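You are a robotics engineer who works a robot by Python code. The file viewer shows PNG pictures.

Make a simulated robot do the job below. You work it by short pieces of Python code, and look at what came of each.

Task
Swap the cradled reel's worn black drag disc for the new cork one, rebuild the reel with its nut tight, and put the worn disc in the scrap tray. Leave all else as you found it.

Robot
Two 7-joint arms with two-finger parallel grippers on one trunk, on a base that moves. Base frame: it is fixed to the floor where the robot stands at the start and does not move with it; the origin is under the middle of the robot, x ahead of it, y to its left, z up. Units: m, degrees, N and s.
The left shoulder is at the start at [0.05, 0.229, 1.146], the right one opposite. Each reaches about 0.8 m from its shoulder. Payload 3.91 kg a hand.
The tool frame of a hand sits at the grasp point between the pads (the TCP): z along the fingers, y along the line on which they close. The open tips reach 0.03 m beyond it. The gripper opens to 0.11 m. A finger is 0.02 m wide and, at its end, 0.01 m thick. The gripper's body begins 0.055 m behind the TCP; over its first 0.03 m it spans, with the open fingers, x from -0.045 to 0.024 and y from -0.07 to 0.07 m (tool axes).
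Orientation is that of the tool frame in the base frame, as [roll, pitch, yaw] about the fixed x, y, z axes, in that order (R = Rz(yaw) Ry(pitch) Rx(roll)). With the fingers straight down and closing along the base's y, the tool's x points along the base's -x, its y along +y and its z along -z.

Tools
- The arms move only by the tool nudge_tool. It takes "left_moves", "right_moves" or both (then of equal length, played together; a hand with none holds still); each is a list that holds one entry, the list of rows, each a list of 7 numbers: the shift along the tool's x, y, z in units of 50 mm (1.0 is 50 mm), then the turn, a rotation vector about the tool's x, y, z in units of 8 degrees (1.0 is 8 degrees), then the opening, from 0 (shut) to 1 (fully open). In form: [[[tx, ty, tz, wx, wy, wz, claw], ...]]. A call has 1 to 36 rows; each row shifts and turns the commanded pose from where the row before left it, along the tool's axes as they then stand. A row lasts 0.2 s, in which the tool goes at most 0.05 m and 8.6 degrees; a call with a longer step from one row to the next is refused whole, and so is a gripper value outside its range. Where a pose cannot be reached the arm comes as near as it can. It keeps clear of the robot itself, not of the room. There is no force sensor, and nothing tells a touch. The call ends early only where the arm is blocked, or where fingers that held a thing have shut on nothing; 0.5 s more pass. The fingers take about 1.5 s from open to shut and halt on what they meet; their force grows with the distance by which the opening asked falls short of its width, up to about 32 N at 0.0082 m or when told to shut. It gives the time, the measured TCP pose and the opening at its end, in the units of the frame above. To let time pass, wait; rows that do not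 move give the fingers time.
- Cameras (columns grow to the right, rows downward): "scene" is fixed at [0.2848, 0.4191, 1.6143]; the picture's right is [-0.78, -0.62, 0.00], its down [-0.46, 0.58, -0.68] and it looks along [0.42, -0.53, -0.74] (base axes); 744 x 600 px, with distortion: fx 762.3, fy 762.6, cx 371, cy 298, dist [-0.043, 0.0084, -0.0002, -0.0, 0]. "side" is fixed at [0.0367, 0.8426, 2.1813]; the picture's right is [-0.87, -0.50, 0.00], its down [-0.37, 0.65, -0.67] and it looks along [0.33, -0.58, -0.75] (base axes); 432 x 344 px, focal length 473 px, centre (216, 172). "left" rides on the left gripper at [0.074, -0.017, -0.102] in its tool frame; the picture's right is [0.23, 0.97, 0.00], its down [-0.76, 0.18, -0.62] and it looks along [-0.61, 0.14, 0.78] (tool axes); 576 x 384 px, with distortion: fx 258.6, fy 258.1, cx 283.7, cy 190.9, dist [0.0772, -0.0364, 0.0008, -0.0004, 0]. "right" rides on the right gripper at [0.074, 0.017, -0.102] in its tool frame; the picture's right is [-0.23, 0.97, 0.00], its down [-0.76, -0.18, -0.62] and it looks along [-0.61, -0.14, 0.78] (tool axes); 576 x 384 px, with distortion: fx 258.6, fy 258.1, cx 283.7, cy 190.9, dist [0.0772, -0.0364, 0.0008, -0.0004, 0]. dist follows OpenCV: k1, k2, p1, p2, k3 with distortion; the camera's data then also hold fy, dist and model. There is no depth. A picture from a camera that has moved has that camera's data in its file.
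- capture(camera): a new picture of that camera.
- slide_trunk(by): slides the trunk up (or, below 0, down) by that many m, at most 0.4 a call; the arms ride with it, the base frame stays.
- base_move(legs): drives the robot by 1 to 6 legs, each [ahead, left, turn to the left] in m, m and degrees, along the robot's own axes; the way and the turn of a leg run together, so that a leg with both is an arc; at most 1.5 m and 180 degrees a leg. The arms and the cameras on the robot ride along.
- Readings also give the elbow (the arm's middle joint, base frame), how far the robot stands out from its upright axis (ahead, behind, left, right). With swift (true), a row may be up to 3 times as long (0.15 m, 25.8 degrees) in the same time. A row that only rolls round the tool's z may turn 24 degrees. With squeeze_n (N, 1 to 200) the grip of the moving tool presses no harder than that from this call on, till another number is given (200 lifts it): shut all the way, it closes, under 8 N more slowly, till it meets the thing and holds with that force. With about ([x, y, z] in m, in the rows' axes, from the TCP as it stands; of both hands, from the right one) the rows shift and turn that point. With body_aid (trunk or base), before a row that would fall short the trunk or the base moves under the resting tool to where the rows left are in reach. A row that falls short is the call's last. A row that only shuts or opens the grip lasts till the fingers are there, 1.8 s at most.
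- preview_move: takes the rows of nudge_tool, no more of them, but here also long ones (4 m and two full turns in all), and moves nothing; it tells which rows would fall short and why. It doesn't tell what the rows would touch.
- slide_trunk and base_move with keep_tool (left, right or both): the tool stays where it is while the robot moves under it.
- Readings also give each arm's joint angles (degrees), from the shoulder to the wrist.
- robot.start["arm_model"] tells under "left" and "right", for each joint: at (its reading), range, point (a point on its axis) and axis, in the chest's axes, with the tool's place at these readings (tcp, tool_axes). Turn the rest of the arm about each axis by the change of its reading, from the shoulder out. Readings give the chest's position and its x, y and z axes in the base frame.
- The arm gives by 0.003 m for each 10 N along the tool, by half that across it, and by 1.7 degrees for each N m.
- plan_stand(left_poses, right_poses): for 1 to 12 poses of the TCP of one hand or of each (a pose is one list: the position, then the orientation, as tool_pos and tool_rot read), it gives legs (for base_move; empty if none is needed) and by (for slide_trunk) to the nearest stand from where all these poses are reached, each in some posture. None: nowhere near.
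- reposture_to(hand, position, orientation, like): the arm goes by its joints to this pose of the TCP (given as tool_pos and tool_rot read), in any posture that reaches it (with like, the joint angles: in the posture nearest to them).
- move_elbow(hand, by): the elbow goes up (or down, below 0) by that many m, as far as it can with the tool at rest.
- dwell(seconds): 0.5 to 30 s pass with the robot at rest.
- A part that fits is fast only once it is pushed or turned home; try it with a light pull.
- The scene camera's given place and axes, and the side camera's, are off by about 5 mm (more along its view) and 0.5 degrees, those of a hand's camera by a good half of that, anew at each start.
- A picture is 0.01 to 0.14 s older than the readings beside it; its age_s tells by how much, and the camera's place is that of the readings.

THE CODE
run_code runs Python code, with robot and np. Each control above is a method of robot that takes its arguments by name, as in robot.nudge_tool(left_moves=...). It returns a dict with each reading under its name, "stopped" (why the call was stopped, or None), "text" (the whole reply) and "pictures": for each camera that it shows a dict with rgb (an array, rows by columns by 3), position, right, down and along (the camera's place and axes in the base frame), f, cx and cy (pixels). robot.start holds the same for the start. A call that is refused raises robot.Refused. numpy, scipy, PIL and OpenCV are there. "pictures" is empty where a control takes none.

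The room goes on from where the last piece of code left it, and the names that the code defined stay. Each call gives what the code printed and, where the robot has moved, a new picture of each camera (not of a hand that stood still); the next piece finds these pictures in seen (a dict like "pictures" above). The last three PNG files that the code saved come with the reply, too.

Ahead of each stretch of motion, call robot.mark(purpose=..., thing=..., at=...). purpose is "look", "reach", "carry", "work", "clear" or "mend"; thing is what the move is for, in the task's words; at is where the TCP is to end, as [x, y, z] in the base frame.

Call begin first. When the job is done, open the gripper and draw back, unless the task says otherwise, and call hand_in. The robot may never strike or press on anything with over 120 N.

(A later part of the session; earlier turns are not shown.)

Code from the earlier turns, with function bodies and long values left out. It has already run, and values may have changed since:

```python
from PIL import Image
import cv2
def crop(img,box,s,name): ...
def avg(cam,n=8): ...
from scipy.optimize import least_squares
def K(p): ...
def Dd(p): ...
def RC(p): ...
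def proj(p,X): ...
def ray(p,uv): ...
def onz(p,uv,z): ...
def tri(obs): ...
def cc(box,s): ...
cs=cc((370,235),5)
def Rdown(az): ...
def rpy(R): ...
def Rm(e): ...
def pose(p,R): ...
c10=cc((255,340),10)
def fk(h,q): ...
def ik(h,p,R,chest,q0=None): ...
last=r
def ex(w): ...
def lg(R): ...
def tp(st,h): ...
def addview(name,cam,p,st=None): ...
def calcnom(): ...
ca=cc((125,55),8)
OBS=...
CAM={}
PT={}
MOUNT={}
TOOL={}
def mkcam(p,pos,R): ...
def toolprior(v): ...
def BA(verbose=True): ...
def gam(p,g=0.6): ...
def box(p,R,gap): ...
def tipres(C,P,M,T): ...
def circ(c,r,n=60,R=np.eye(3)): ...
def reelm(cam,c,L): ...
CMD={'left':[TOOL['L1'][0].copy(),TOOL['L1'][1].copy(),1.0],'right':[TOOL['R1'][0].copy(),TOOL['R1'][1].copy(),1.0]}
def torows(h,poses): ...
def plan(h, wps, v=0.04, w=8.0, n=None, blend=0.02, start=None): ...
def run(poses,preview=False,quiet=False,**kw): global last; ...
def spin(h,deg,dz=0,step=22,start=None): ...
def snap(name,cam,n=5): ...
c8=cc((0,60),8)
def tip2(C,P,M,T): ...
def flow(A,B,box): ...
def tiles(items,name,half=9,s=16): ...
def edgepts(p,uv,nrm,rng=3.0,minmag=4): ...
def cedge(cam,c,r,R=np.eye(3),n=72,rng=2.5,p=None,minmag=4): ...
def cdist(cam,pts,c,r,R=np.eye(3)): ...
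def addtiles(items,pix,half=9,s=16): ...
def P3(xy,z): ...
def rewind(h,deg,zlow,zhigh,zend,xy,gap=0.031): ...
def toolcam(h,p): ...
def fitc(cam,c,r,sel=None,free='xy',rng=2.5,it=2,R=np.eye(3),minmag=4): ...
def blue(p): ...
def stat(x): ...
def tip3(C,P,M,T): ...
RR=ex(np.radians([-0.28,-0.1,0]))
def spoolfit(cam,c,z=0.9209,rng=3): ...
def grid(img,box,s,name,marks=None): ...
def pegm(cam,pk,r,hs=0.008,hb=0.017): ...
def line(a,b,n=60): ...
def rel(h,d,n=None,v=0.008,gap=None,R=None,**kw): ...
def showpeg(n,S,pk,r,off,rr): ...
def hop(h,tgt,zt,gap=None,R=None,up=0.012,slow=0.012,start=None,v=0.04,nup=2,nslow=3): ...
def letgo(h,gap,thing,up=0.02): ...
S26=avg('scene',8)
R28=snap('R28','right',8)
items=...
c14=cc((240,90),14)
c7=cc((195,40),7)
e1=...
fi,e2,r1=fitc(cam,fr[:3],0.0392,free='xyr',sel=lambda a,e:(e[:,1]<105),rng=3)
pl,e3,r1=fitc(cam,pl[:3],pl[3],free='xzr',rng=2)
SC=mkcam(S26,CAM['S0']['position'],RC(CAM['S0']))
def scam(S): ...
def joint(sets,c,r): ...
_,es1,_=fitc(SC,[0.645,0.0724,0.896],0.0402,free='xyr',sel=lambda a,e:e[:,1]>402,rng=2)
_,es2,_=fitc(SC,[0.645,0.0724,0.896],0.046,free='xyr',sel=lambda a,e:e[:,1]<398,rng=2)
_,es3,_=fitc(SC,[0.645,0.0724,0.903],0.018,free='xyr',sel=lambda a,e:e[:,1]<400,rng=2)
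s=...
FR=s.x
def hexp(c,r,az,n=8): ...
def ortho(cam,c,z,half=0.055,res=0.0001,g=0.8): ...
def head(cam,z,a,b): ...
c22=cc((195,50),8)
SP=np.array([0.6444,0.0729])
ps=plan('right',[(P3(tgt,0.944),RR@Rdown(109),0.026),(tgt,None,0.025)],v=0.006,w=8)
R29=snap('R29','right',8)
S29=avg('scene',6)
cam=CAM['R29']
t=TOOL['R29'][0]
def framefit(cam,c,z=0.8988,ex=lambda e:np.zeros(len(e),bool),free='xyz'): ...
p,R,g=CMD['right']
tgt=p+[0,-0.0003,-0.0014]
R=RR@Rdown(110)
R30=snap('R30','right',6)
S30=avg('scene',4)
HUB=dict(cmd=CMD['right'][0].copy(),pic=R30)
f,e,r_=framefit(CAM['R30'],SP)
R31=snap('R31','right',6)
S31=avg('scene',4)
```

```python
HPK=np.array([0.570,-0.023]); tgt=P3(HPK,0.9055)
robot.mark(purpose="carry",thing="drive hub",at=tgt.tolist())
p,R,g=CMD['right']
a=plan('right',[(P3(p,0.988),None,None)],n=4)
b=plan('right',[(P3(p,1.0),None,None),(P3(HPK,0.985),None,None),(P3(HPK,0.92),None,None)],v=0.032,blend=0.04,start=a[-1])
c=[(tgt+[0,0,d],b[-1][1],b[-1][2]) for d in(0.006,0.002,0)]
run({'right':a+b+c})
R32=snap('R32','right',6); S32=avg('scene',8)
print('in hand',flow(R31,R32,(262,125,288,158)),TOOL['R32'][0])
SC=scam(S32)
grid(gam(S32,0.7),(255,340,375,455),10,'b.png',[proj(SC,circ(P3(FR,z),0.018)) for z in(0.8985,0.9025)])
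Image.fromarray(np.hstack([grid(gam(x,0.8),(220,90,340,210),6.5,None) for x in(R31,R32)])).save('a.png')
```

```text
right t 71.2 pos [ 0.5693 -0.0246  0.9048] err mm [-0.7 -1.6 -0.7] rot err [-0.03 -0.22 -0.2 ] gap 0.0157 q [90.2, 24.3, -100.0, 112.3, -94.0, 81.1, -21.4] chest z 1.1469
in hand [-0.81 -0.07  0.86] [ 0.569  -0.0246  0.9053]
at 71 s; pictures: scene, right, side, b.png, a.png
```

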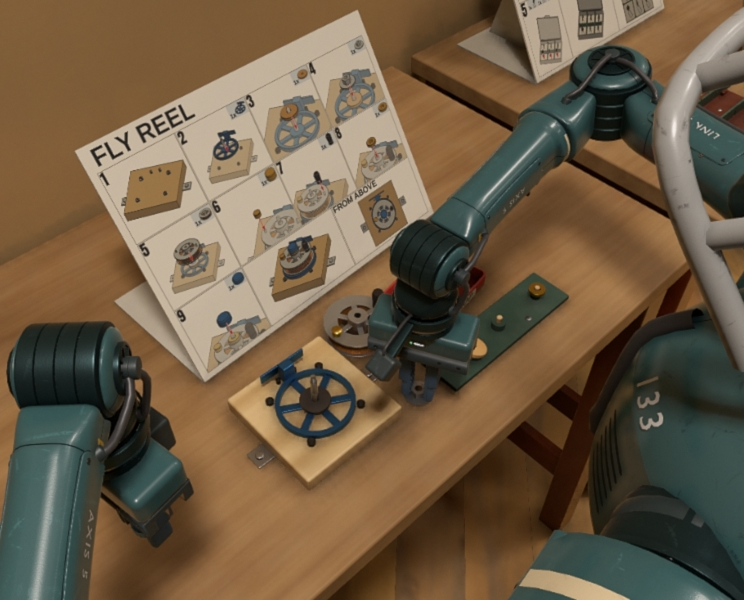

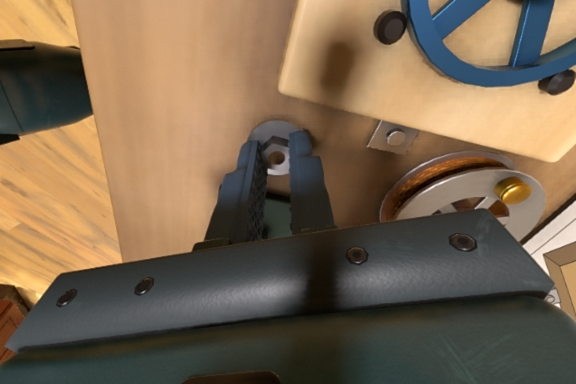

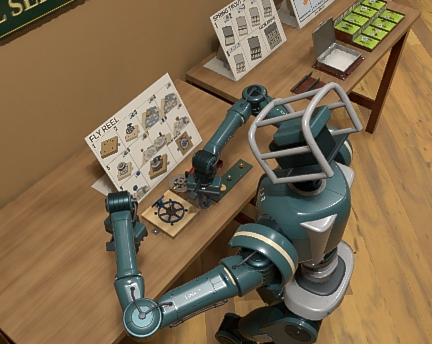

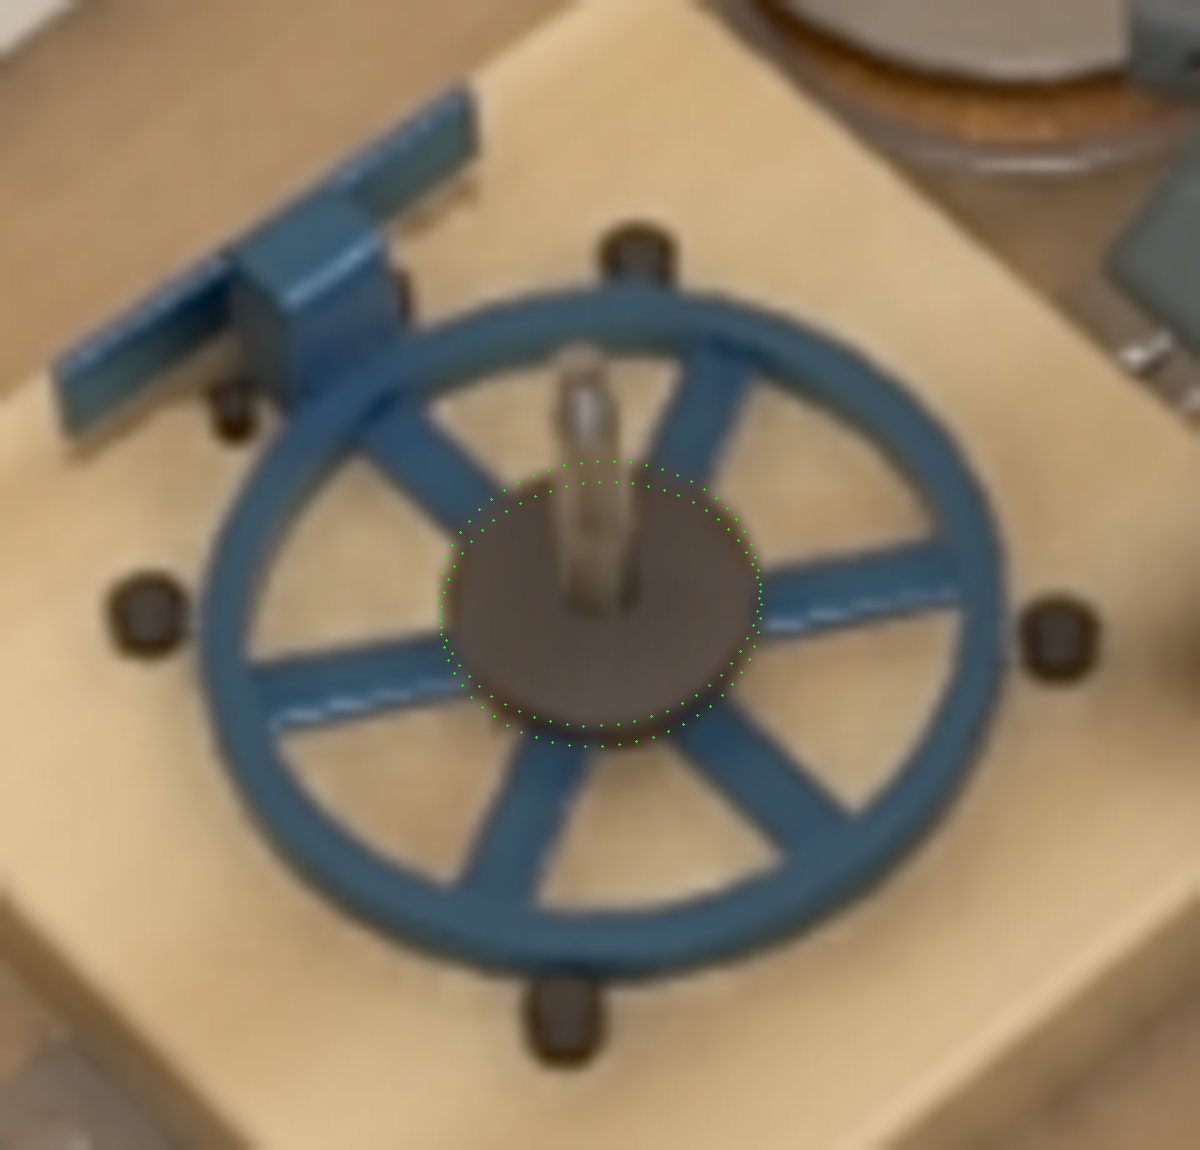

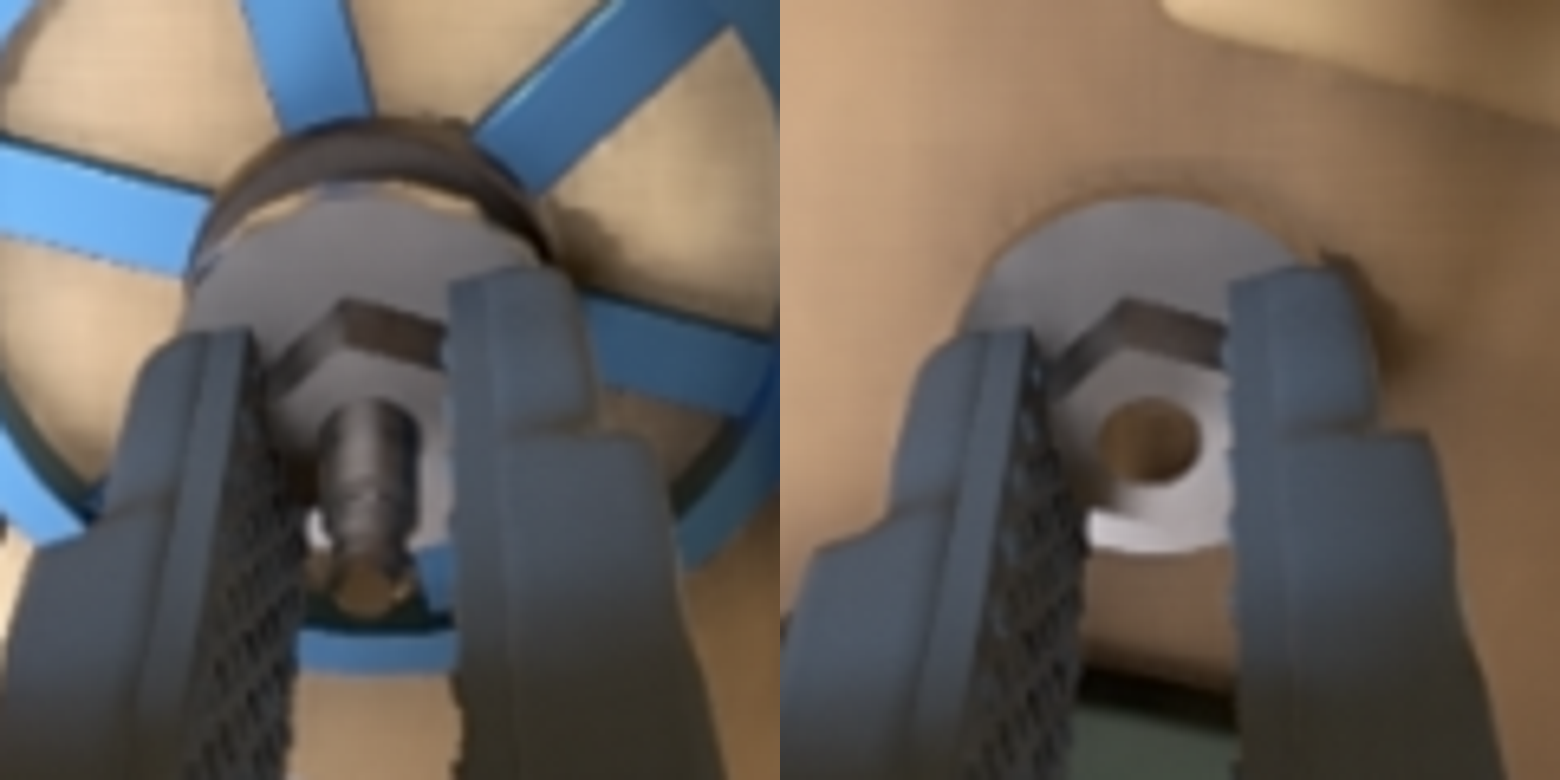

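```python
HUB['park']=CMD['right'][0].copy()
run({'right':[letgo('right',0.025,"drive hub",0.0)]})
R33=snap('R33','right',4); print('hub moved',flow(R32,R33,(266,118,286,168)))
SP=np.array([0.6442,0.0729])
robot.mark(purpose="reach",thing="worn black drag disc",at=P3(SP,0.9272).tolist())
run({'right':hop('right',P3(SP,0.938),1.0,gap=0.045,v=0.035,slow=0.02)})
R34=snap('R34','right',8); S34=avg('scene',4)
cam=CAM['R34']; t=TOOL['R34'][0]
f,e,r_=framefit(cam,SP); print('frame',f,(f-t)*1000,r_)
d,e3,r1=fitc(cam,f+[0,0,0.004],0.0176,free='zr',rng=2.5,sel=lambda a,e:e[:,1]>130); print('disc',d,r1)
grid(gam(R34,0.8),(190,40,380,215),7,'b.png',[e,e3])
```

```text
right t 71.7 pos [ 0.5692 -0.0246  0.9047] err mm [-0.8 -1.6 -0.8] rot err [-0.03 -0.22 -0.2 ] gap 0.0245 q [90.2, 24.3, -100.0, 112.3, -94.0, 81.1, -21.4] chest z 1.1469
hub moved [-0.22 -1.47  0.79]
right t 74.8 pos [0.6433 0.0718 0.9386] err mm [-0.9 -1.1  0.6] rot err [-0.03 -0.22 -0.3 ] gap 0.0447 q [92.7, 5.0, -96.5, 83.1, -86.9, 84.3, -31.9] chest z 1.1449
frame [0.6441 0.0732 0.8995] [  0.853    1.1731 -39.0434] 0.1255630609617495
disc [0.6441 0.0732 0.9024 0.0182] 0.11038596725122396
at 75 s; pictures: scene, right, side, b.png
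```

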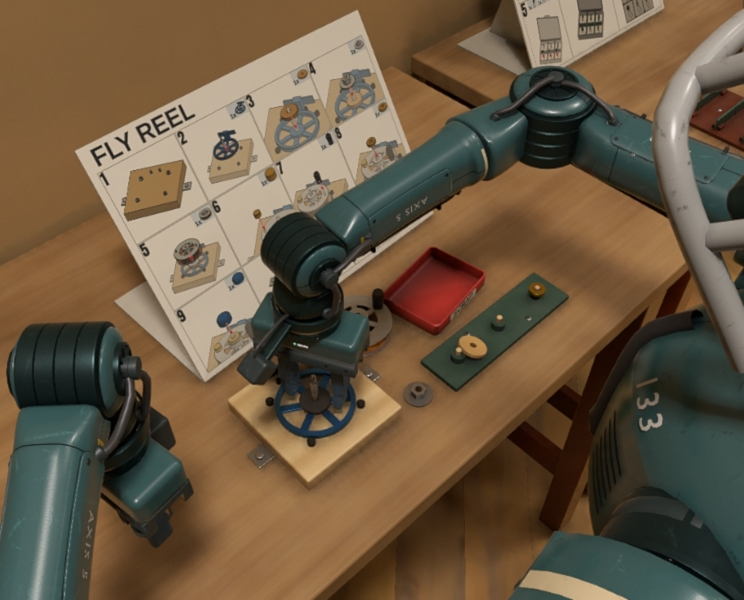

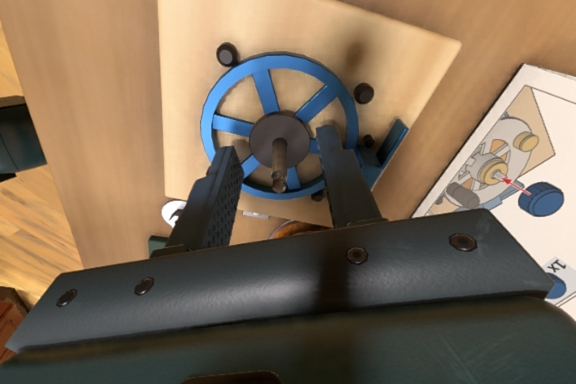

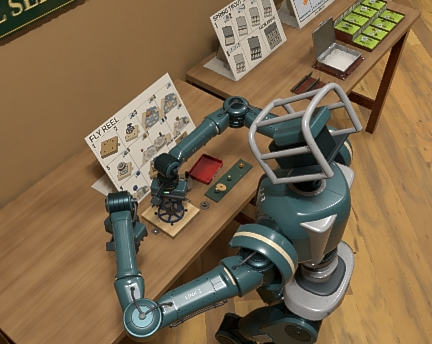

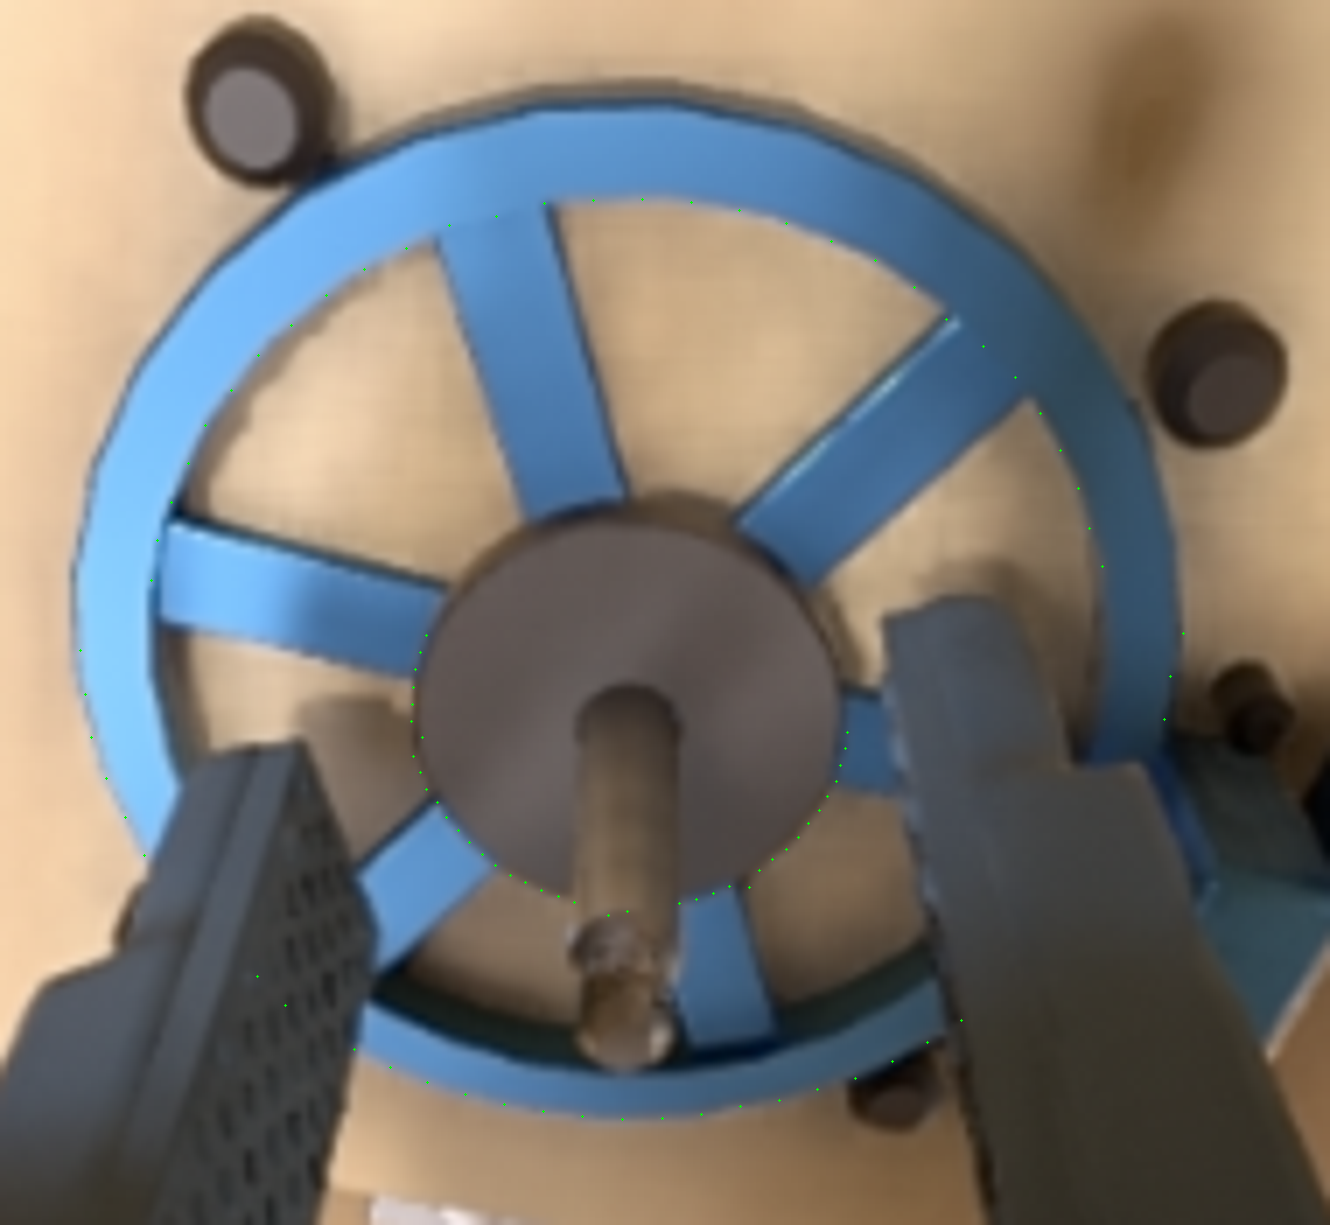

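```python
p,R,g=CMD['right']; tgt=p+[0.0006,0.0008,-0.0105]
ps=plan('right',[(tgt,None,0.042)],n=3); ps+=[(tgt,R,0.0)]
run({'right':ps},squeeze_n=12)
R35=snap('R35','right',6); S35=avg('scene',4)
f,e,r_=framefit(CAM['R35'],SP); print('frame',f,(f-TOOL['R35'][0])*1000,r_)
DISC=dict(cmd=CMD['right'][0].copy(),pic=R35,frame=f-TOOL['R35'][0])
if 0.033<last['right_finger_gap']<0.038:
    robot.mark(purpose="carry",thing="worn black drag disc",at=[0.645,-0.165,0.908])
    rel('right',[0,0,9],n=3)
R36=snap('R36','right',6); S36=avg('scene',4)
print('ring',flow(S35,S36,(285,420,345,440)))
Image.fromarray(np.hstack([grid(gam(x,0.8),(220,90,340,210),6.5,None) for x in(R35,R36)])).save('a.png')
Image.fromarray(np.hstack([grid(gam(x,0.7),(255,350,370,455),7,None) for x in(S35,S36)])).save('b.png')
print('tray',[onz(CAM['S0'],cs(*u),0.892) for u in [(60,300),(312,55),(580,188),(335,468)]])
```

```text
right t 76.8 pos [0.6445 0.0719 0.9269] err mm [-0.3 -1.8 -0.6] rot err [-0.06 -0.13 -0.2 ] gap 0.0355 q [91.6, 4.6, -97.2, 82.3, -87.7, 83.5, -32.2] chest z 1.1449
frame [0.644  0.0723 0.8989] [ -0.7341  -0.0882 -28.4642] 0.17485005112939678
right t 77.9 pos [0.6458 0.0741 0.9365] err mm [1.  0.4 0. ] rot err [-0.06 -0.13 -0.2 ] gap 0.0355 q [92.5, 4.5, -96.5, 82.2, -87.0, 84.3, -32.4] chest z 1.1449
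ring [-0.84  0.01  0.99]
tray [array([ 0.6896, -0.1069,  0.892 ]), array([ 0.6922, -0.2215,  0.892 ]), array([ 0.6074, -0.2242,  0.892 ]), array([ 0.602 , -0.1047,  0.892 ])]
at 78 s; pictures: scene, right, side, a.png, b.png
```

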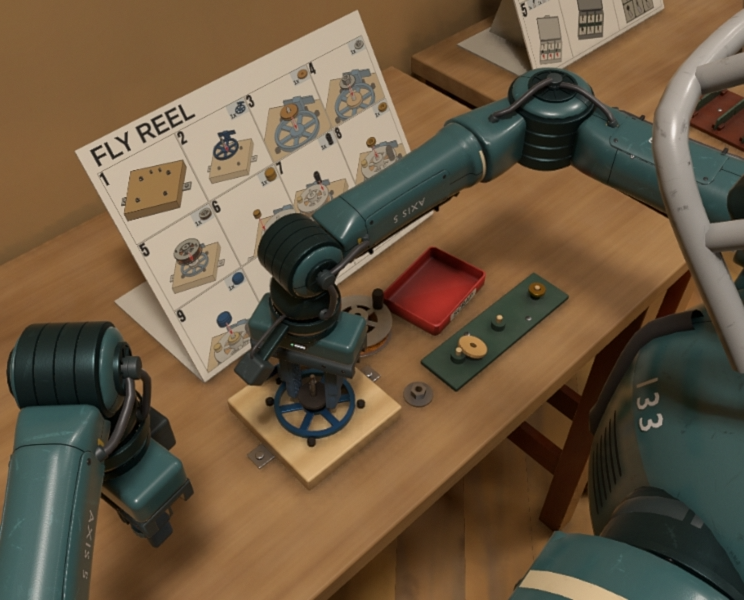

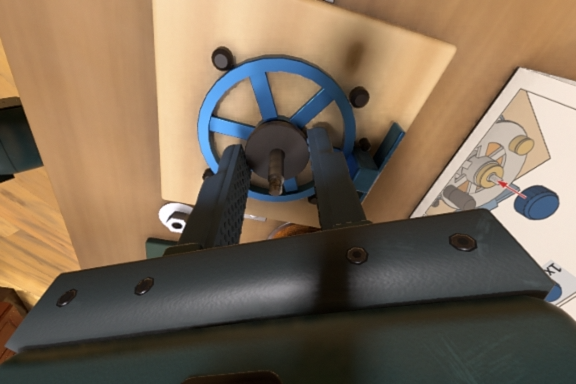

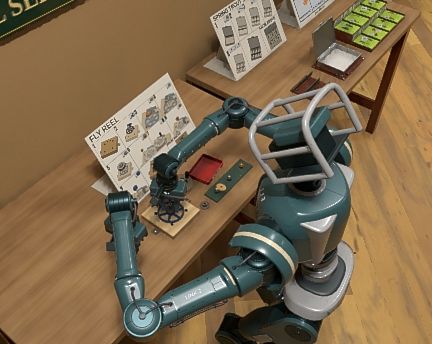

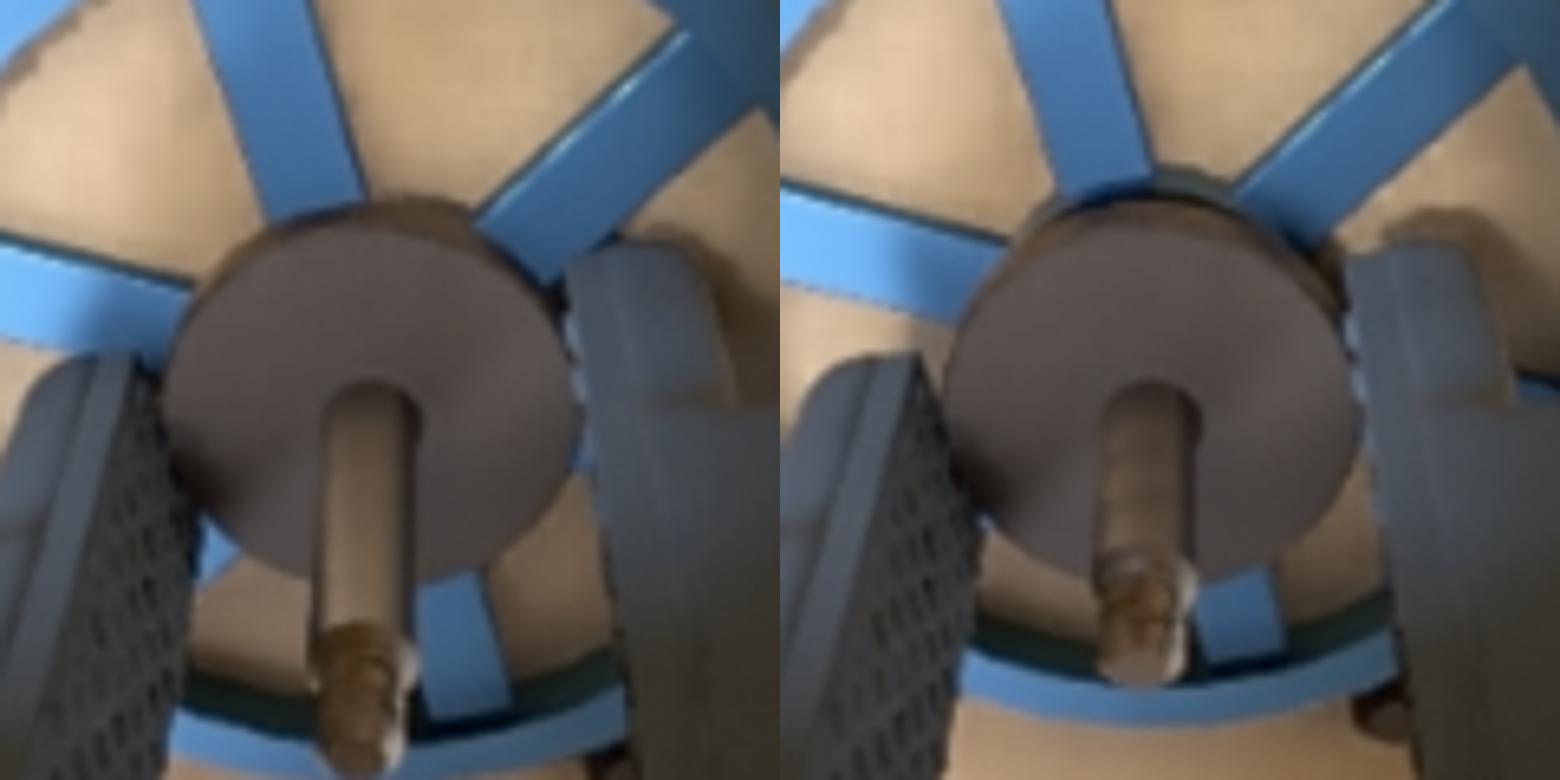

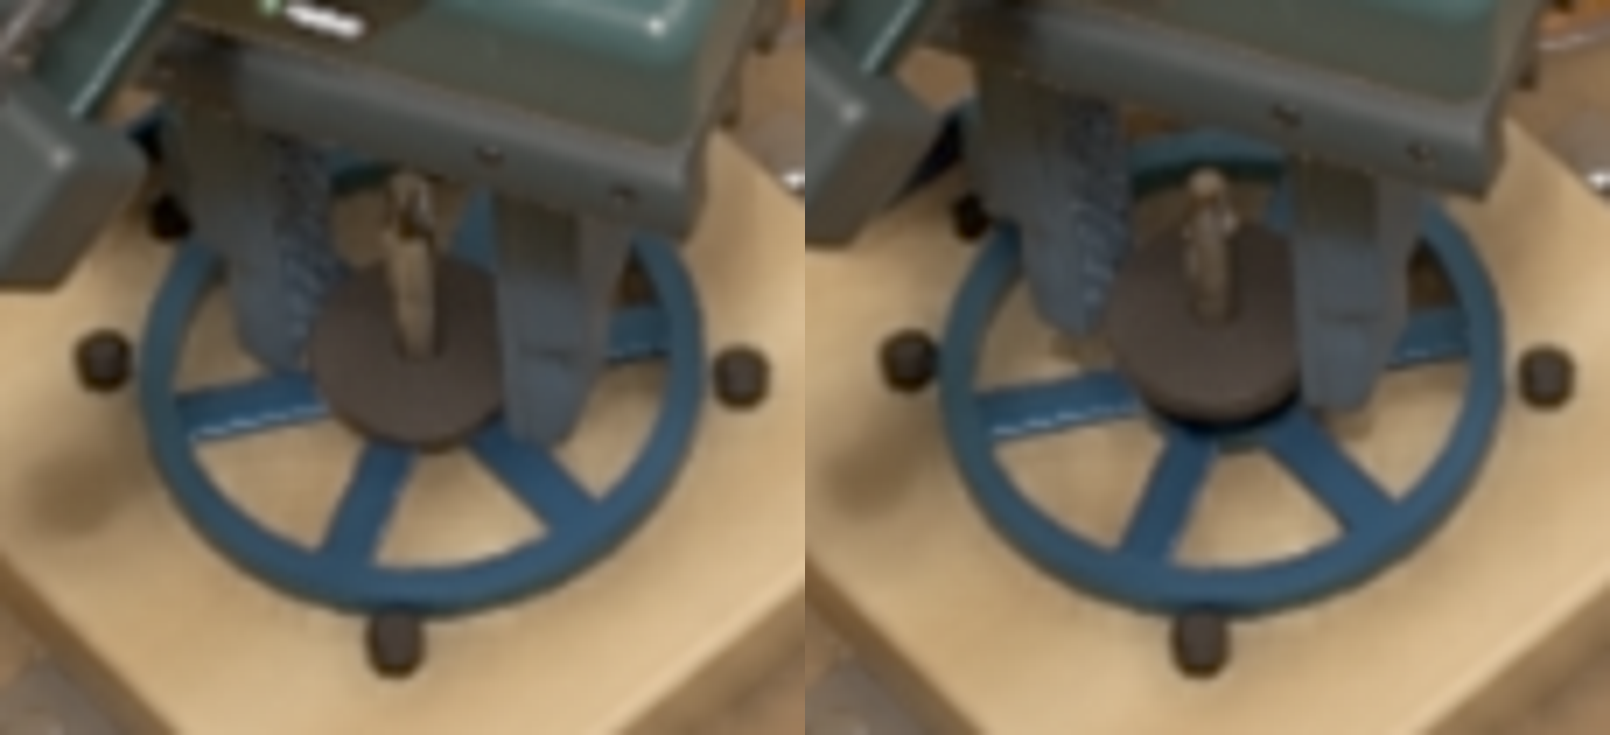

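```python
def Rn(a,b): return ex([a,b,0])
x=np.r_[PT['cork'],0.35,-0.1,0.018]
def corkmask(cam,e,c):
    # keep only edges on the far (silhouette) half
    o=cam['position']; u0=proj(cam,c)[0]; n=Rn(x[3],x[4])[:,2]; d=proj(cam,c+0.004*n)[0]-u0
    return ((e-u0)@d>0)|(np.linalg.norm(d)<0.5)
views=['S0','R0','R1','L1','L2','L3']
for rng in(3,2,1.2):
    sets=[]
    for n in views:
        e,ok=cedge(CAM[n],x[:3],x[5],R=Rn(x[3],x[4]),rng=rng); 
        m=corkmask(CAM[n],e,x[:3]) if (rng>1.5 or n not in('L2','L3')) else True
        sets.append((CAM[n],e[ok&m]))
    s=least_squares(lambda y:np.concatenate([cdist(c,e,y[:3],y[5],Rn(y[3],y[4])) for c,e in sets]),x,x_scale=[.001]*3+[.05,.05,.001],loss='cauchy',f_scale=0.3); x=s.x
    nrm=Rn(x[3],x[4])[:,2]; print(x,np.median(np.abs(s.fun)),'tilt',np.degrees(np.arccos(nrm[2])),'toward',np.degrees(np.arctan2(nrm[1],nrm[0])))
CK=x.copy()
ims=[]
for n in views:
    uv=proj(CAM[n],x[:3])[0].round().astype(int); Q=Rn(x[3],x[4])
    ims.append(grid(gam(CAM[n],0.8),(uv[0]-33,uv[1]-33,uv[0]+33,uv[1]+33),8,None,[proj(CAM[n],circ(x[:3],x[5],60,Q)),(proj(CAM[n],circ(x[:3]-0.004*nrm,x[5],60,Q)),(0,0,255))]))
Image.fromarray(np.vstack([np.hstack(ims[:3]),np.hstack(ims[3:])])).save('a.png')
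print('lowest',circ(x[:3]-0.004*nrm,x[5],60,Q)[:,2].min())
print('screw2',tri([(CAM['R1'],ca(1102,436)),(CAM['L2'],c8(548,922))]))
```

```text
[ 0.5541 -0.1131  0.8882  0.3007 -0.1171  0.018 ] 0.11893237483254901 tilt 18.489540534267842 toward -111.27499485522449
[ 0.5541 -0.1131  0.8882  0.2999 -0.1164  0.018 ] 0.11774270699336133 tilt 18.434815004331046 toward -111.21747088799827
[ 0.5541 -0.1131  0.8881  0.2977 -0.1098  0.0179] 0.10808691440885537 tilt 18.182233828273947 toward -110.24284276064398
lowest 0.8787257011647593
screw2 (array([ 0.5731, -0.1315,  0.8774]), [array([-0.,  0.]), array([-0., -0.])])
at 78 s; pictures: a.png
```

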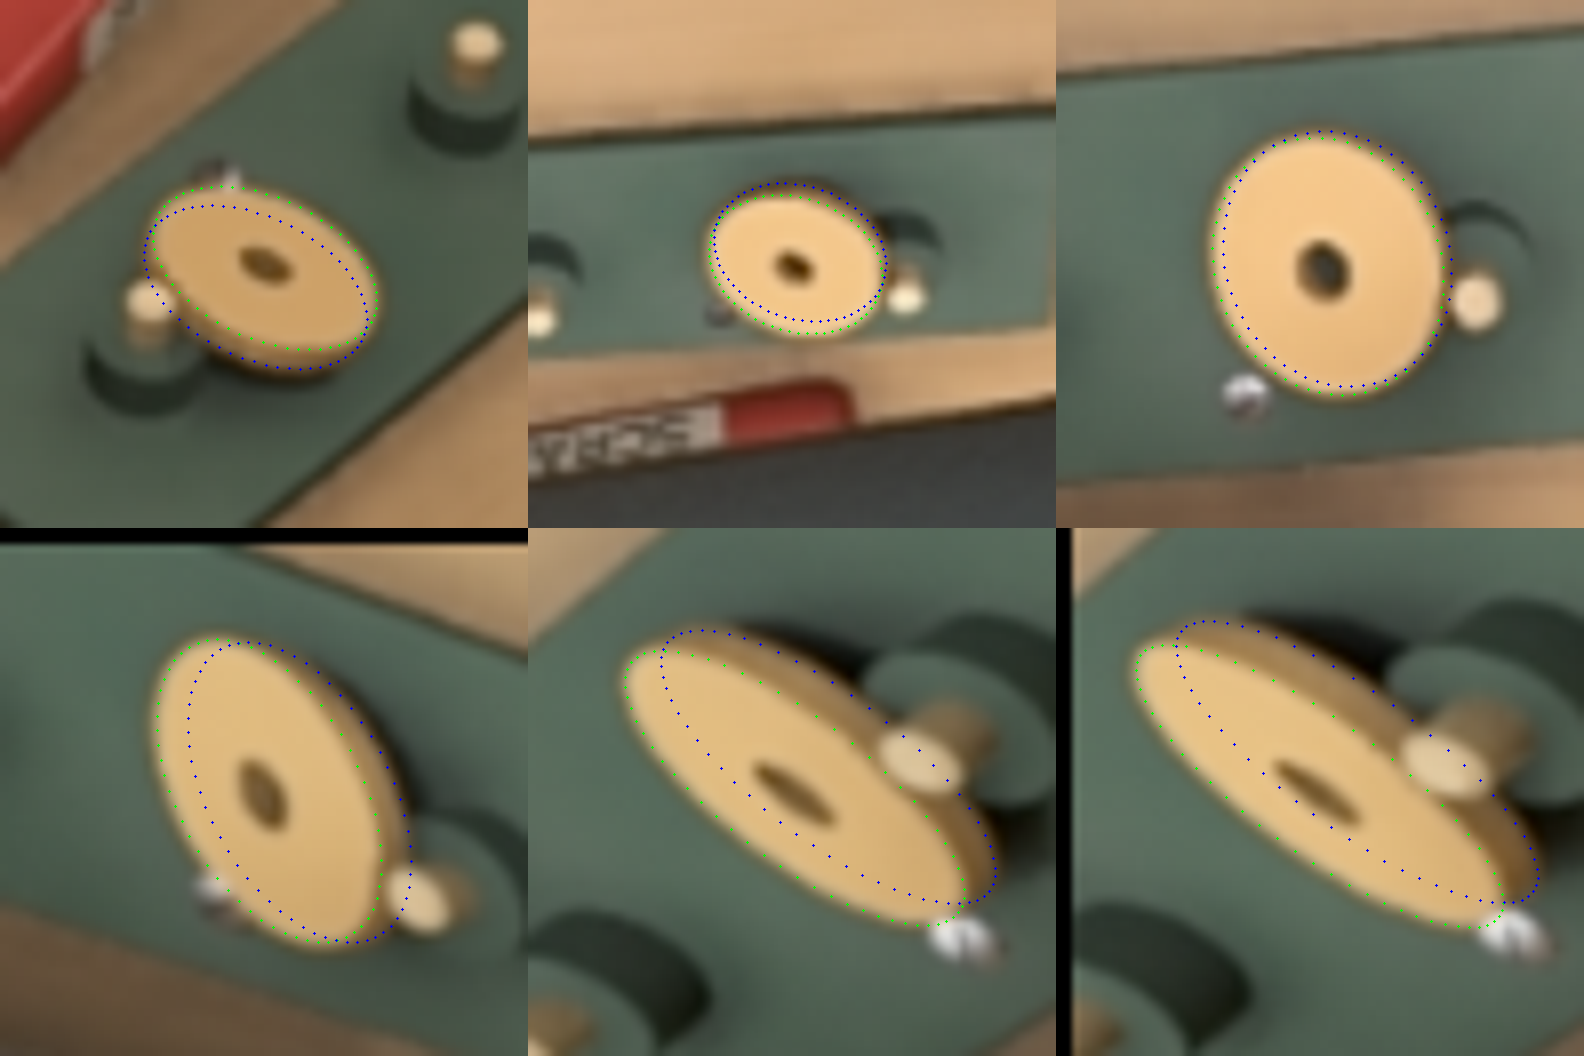

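```python
TPK=np.array([0.648,-0.166]); tgt=P3(TPK,0.9075)
robot.mark(purpose="carry",thing="worn black drag disc",at=tgt.tolist())
rel('right',[-0.6,-0.3,50],n=5)
S37=avg('scene',4); R37=snap('R37','right',6); fl=flow(S35,S37,(285,420,345,440)); print('ring',fl)
f,e,r_=framefit(CAM['R37'],SP); print('frame',f,(f-TOOL['R37'][0])*1000,r_)
if fl is not None and np.abs(fl[:2]).max()<1.5:
    p,R,g=CMD['right']
    b=plan('right',[(P3(p,0.995),None,None),(P3(TPK,0.985),RR@Rdown(82),None),(P3(TPK,0.922),None,None)],v=0.036,blend=0.04)
    c=[(tgt+[0,0,d],b[-1][1],b[-1][2]) for d in(0.006,0.002,0)]
    run({'right':b+c})
R38=snap('R38','right',6); S38=avg('scene',8)
grid(gam(S38,0.7),(255,340,375,455),10,'b.png')
grid(gam(R37,0.8),(200,30,370,200),6,'a.png')
```

```text
right t 79.5 pos [0.644  0.0704 0.9867] err mm [-0.2 -3.   0.2] rot err [-0.03 -0.22 -0.2 ] gap 0.0355 q [96.9, 5.1, -92.9, 82.8, -83.3, 88.8, -32.4] chest z 1.1449
ring [-0.72  0.18  0.99]
frame [0.6442 0.0722 0.9003] [  1.0568   1.3791 -87.2277] 0.14754570137582632
right t 83.1 pos [ 0.6487 -0.1683  0.9058] err mm [ 0.7 -2.3 -1.7] rot err [0.07 0.03 0.2 ] gap 0.0355 q [90.0, 45.0, -99.2, 104.8, -92.5, 81.3, -22.2] chest z 1.146
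at 83 s; pictures: scene, right, side, b.png, a.png
```

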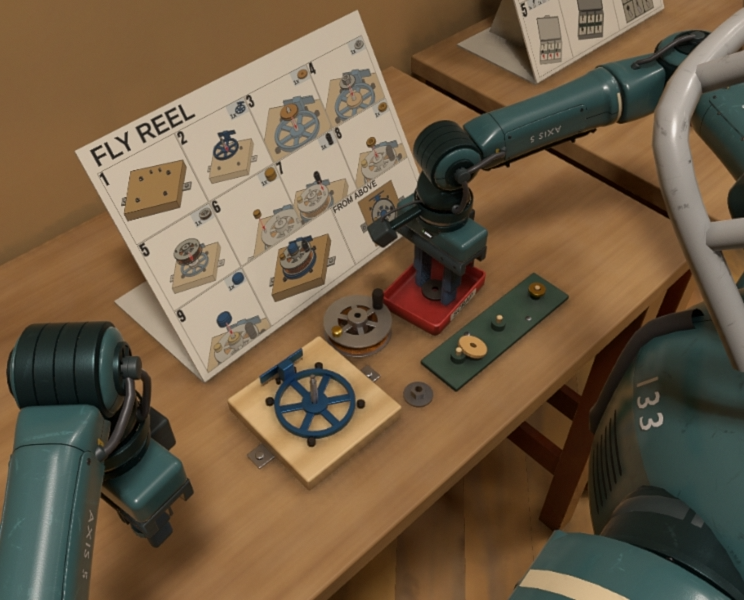

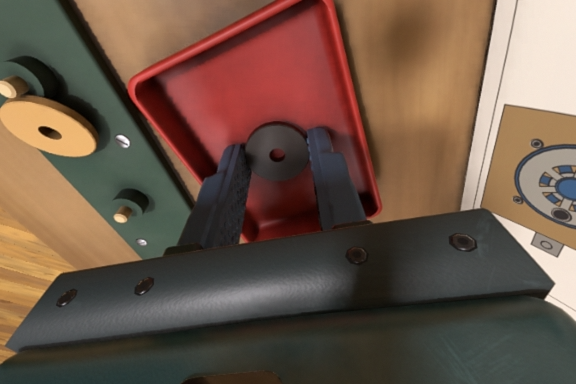

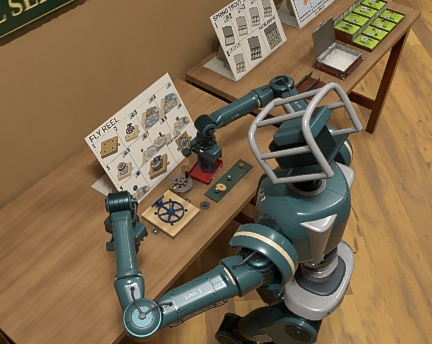

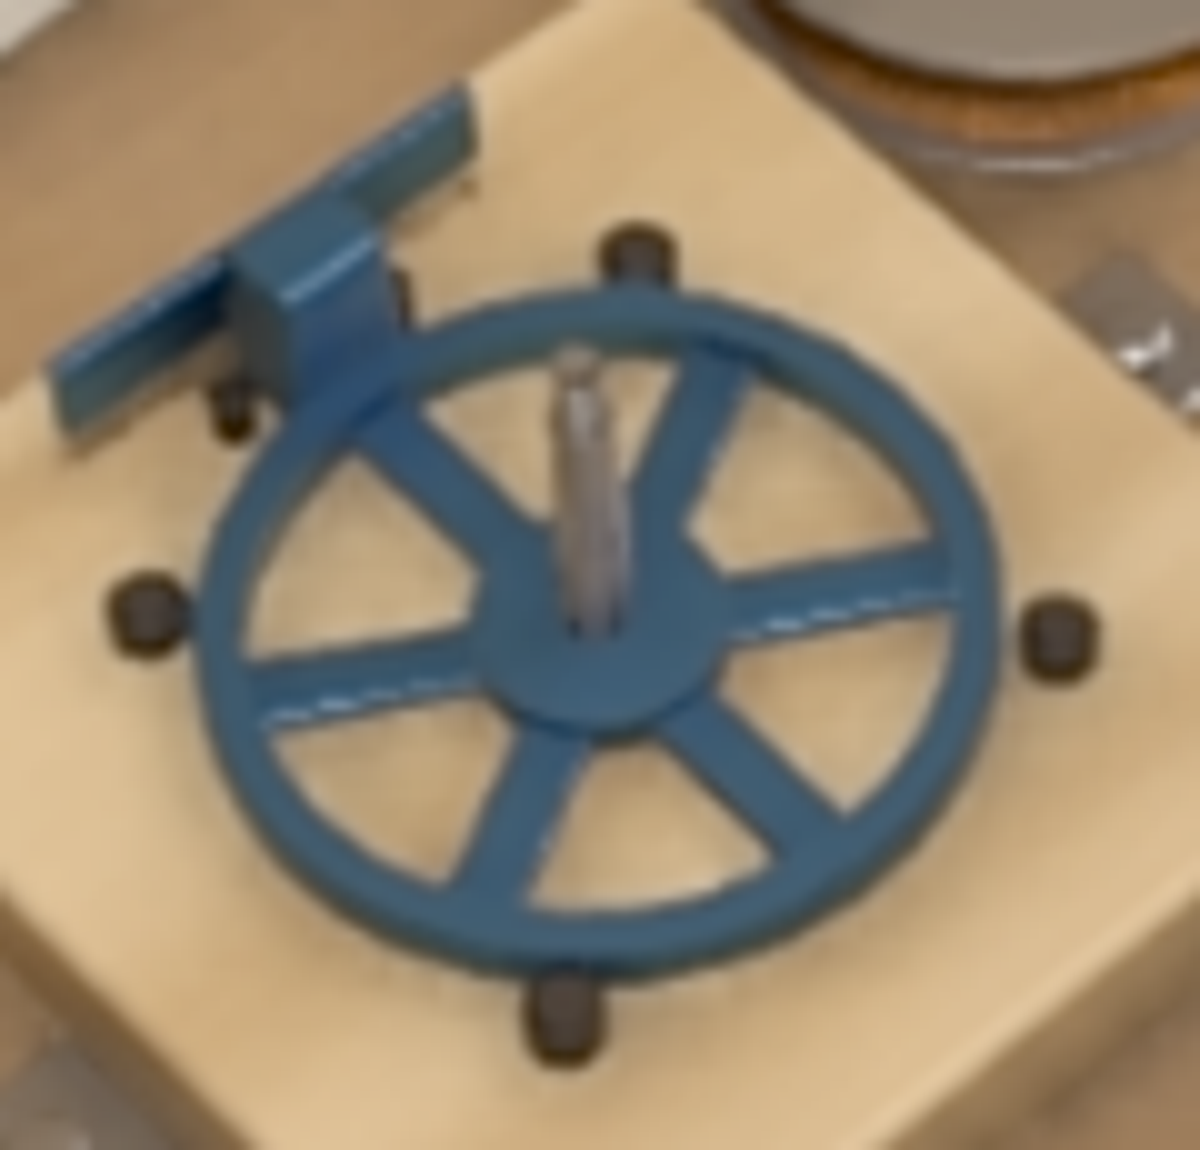

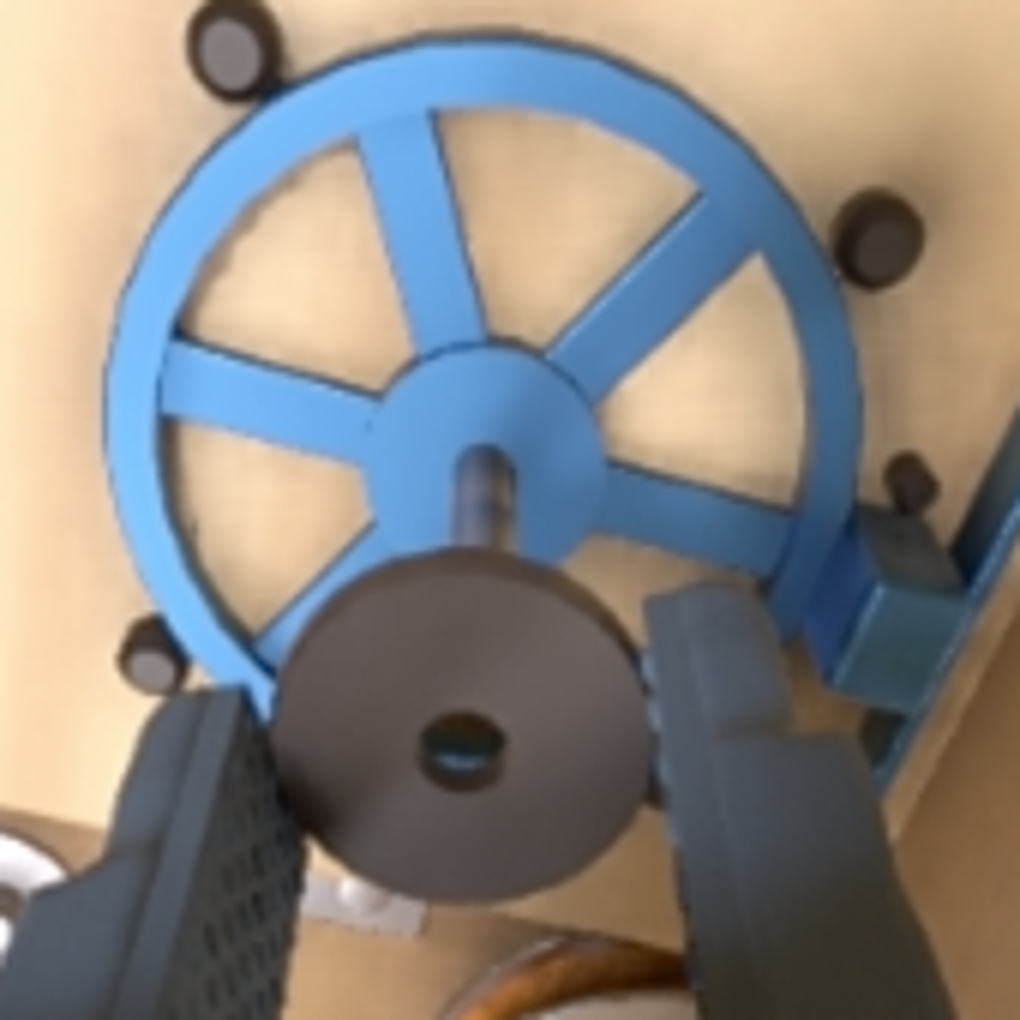

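```python
run({'right':[letgo('right',0.045,"worn black drag disc",0.0)]})
CMD['right'][0]=CMD['right'][0]+np.array([0,-0.0012,-0.0003])
Q=Rn(CK[3],CK[4]); nrm=Q[:,2]
RC_=RR@Q@Rdown(69.5); grasp=CK[:3]+nrm*(0.03-0.0046); hov=grasp+nrm*0.014
robot.mark(purpose="reach",thing="new cork drag disc",at=grasp.tolist())
p,R,g=CMD['right']
a=plan('right',[(p+[0,0,0.012],None,None)],n=2)
b=plan('right',[(P3(p,0.955),R@ex(0.2*lg(R.T@RC_)),None),(hov+nrm*0.03,RC_,0.046),(hov+nrm*0.008,None,None)],start=a[-1],v=0.034,blend=0.025)
c=[(hov+nrm*d,RC_,b[-1][2]) for d in(0.003,0)]
run({'right':a+b+c},preview=True)
run({'right':a+b+c})
R39=snap('R39','right',8); S39=avg('scene',4)
def corkfit(cam,x0,r=0.018,sel=None,tilt=True):
    x=np.array(x0[:5],float)
    for rng in(4,1.5):
        e,ok=cedge(cam,x[:3],r,R=Rn(x[3],x[4]),rng=rng)
        if sel is not None: ok&=sel(e)
        k=5 if tilt else 3
        def f(y):
            z=np.r_[y,x[k:]]; return cdist(cam,e[ok],z[:3],r,Rn(z[3],z[4]))
        s=least_squares(f,x[:k],x_scale=([.001]*3+[.05,.05])[:k],loss='cauchy',f_scale=0.25); x[:k]=s.x
    return x,e[ok],np.median(np.abs(s.fun))
cam=CAM['R39']; t,R=TOOL['R39']
x1,e,r_=corkfit(cam,CK,tilt=False); print(x1,r_,'in tool',R.T@(x1[:3]-t)*1000,'prior',R.T@(CK[:3]-t)*1000,'normal in tool',R.T@nrm)
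x2,e2,r_=corkfit(CAM['R38'],CK); print('R38',x2,r_)
grid(gam(R39,0.8),(210,70,350,200),9,'a.png',[e])
grid(gam(S39,0.7),(420,270,530,390),9,'b.png')
```

```text
right t 83.6 pos [ 0.6487 -0.1685  0.9054] err mm [ 0.7 -2.5 -2.1] rot err [0.17 0.02 0.2 ] gap 0.0451 q [90.9, 44.9, -100.4, 104.8, -92.1, 80.6, -22.1] chest z 1.1457
every row is in reach
right t 86.1 pos [ 0.5474 -0.1233  0.926 ] err mm [-2.4  1.3  0.5] rot err [ 0.46 -0.05  0.09] gap 0.0451 q [88.4, 58.2, -97.3, 132.6, -98.3, 66.0, 5.6] chest z 1.1457
[ 0.5525 -0.113   0.8874  0.2977 -0.1098] 0.09767915129303076 in tool [-1.8848  1.2642 40.4293] prior [-1.2455  2.7373 39.9056] normal in tool [ 0.0029  0.0008 -1.    ]
R38 [ 0.5528 -0.1147  0.887   0.3099 -0.1009] 0.09236037562763368
at 86 s; pictures: scene, right, side, a.png, b.png
```

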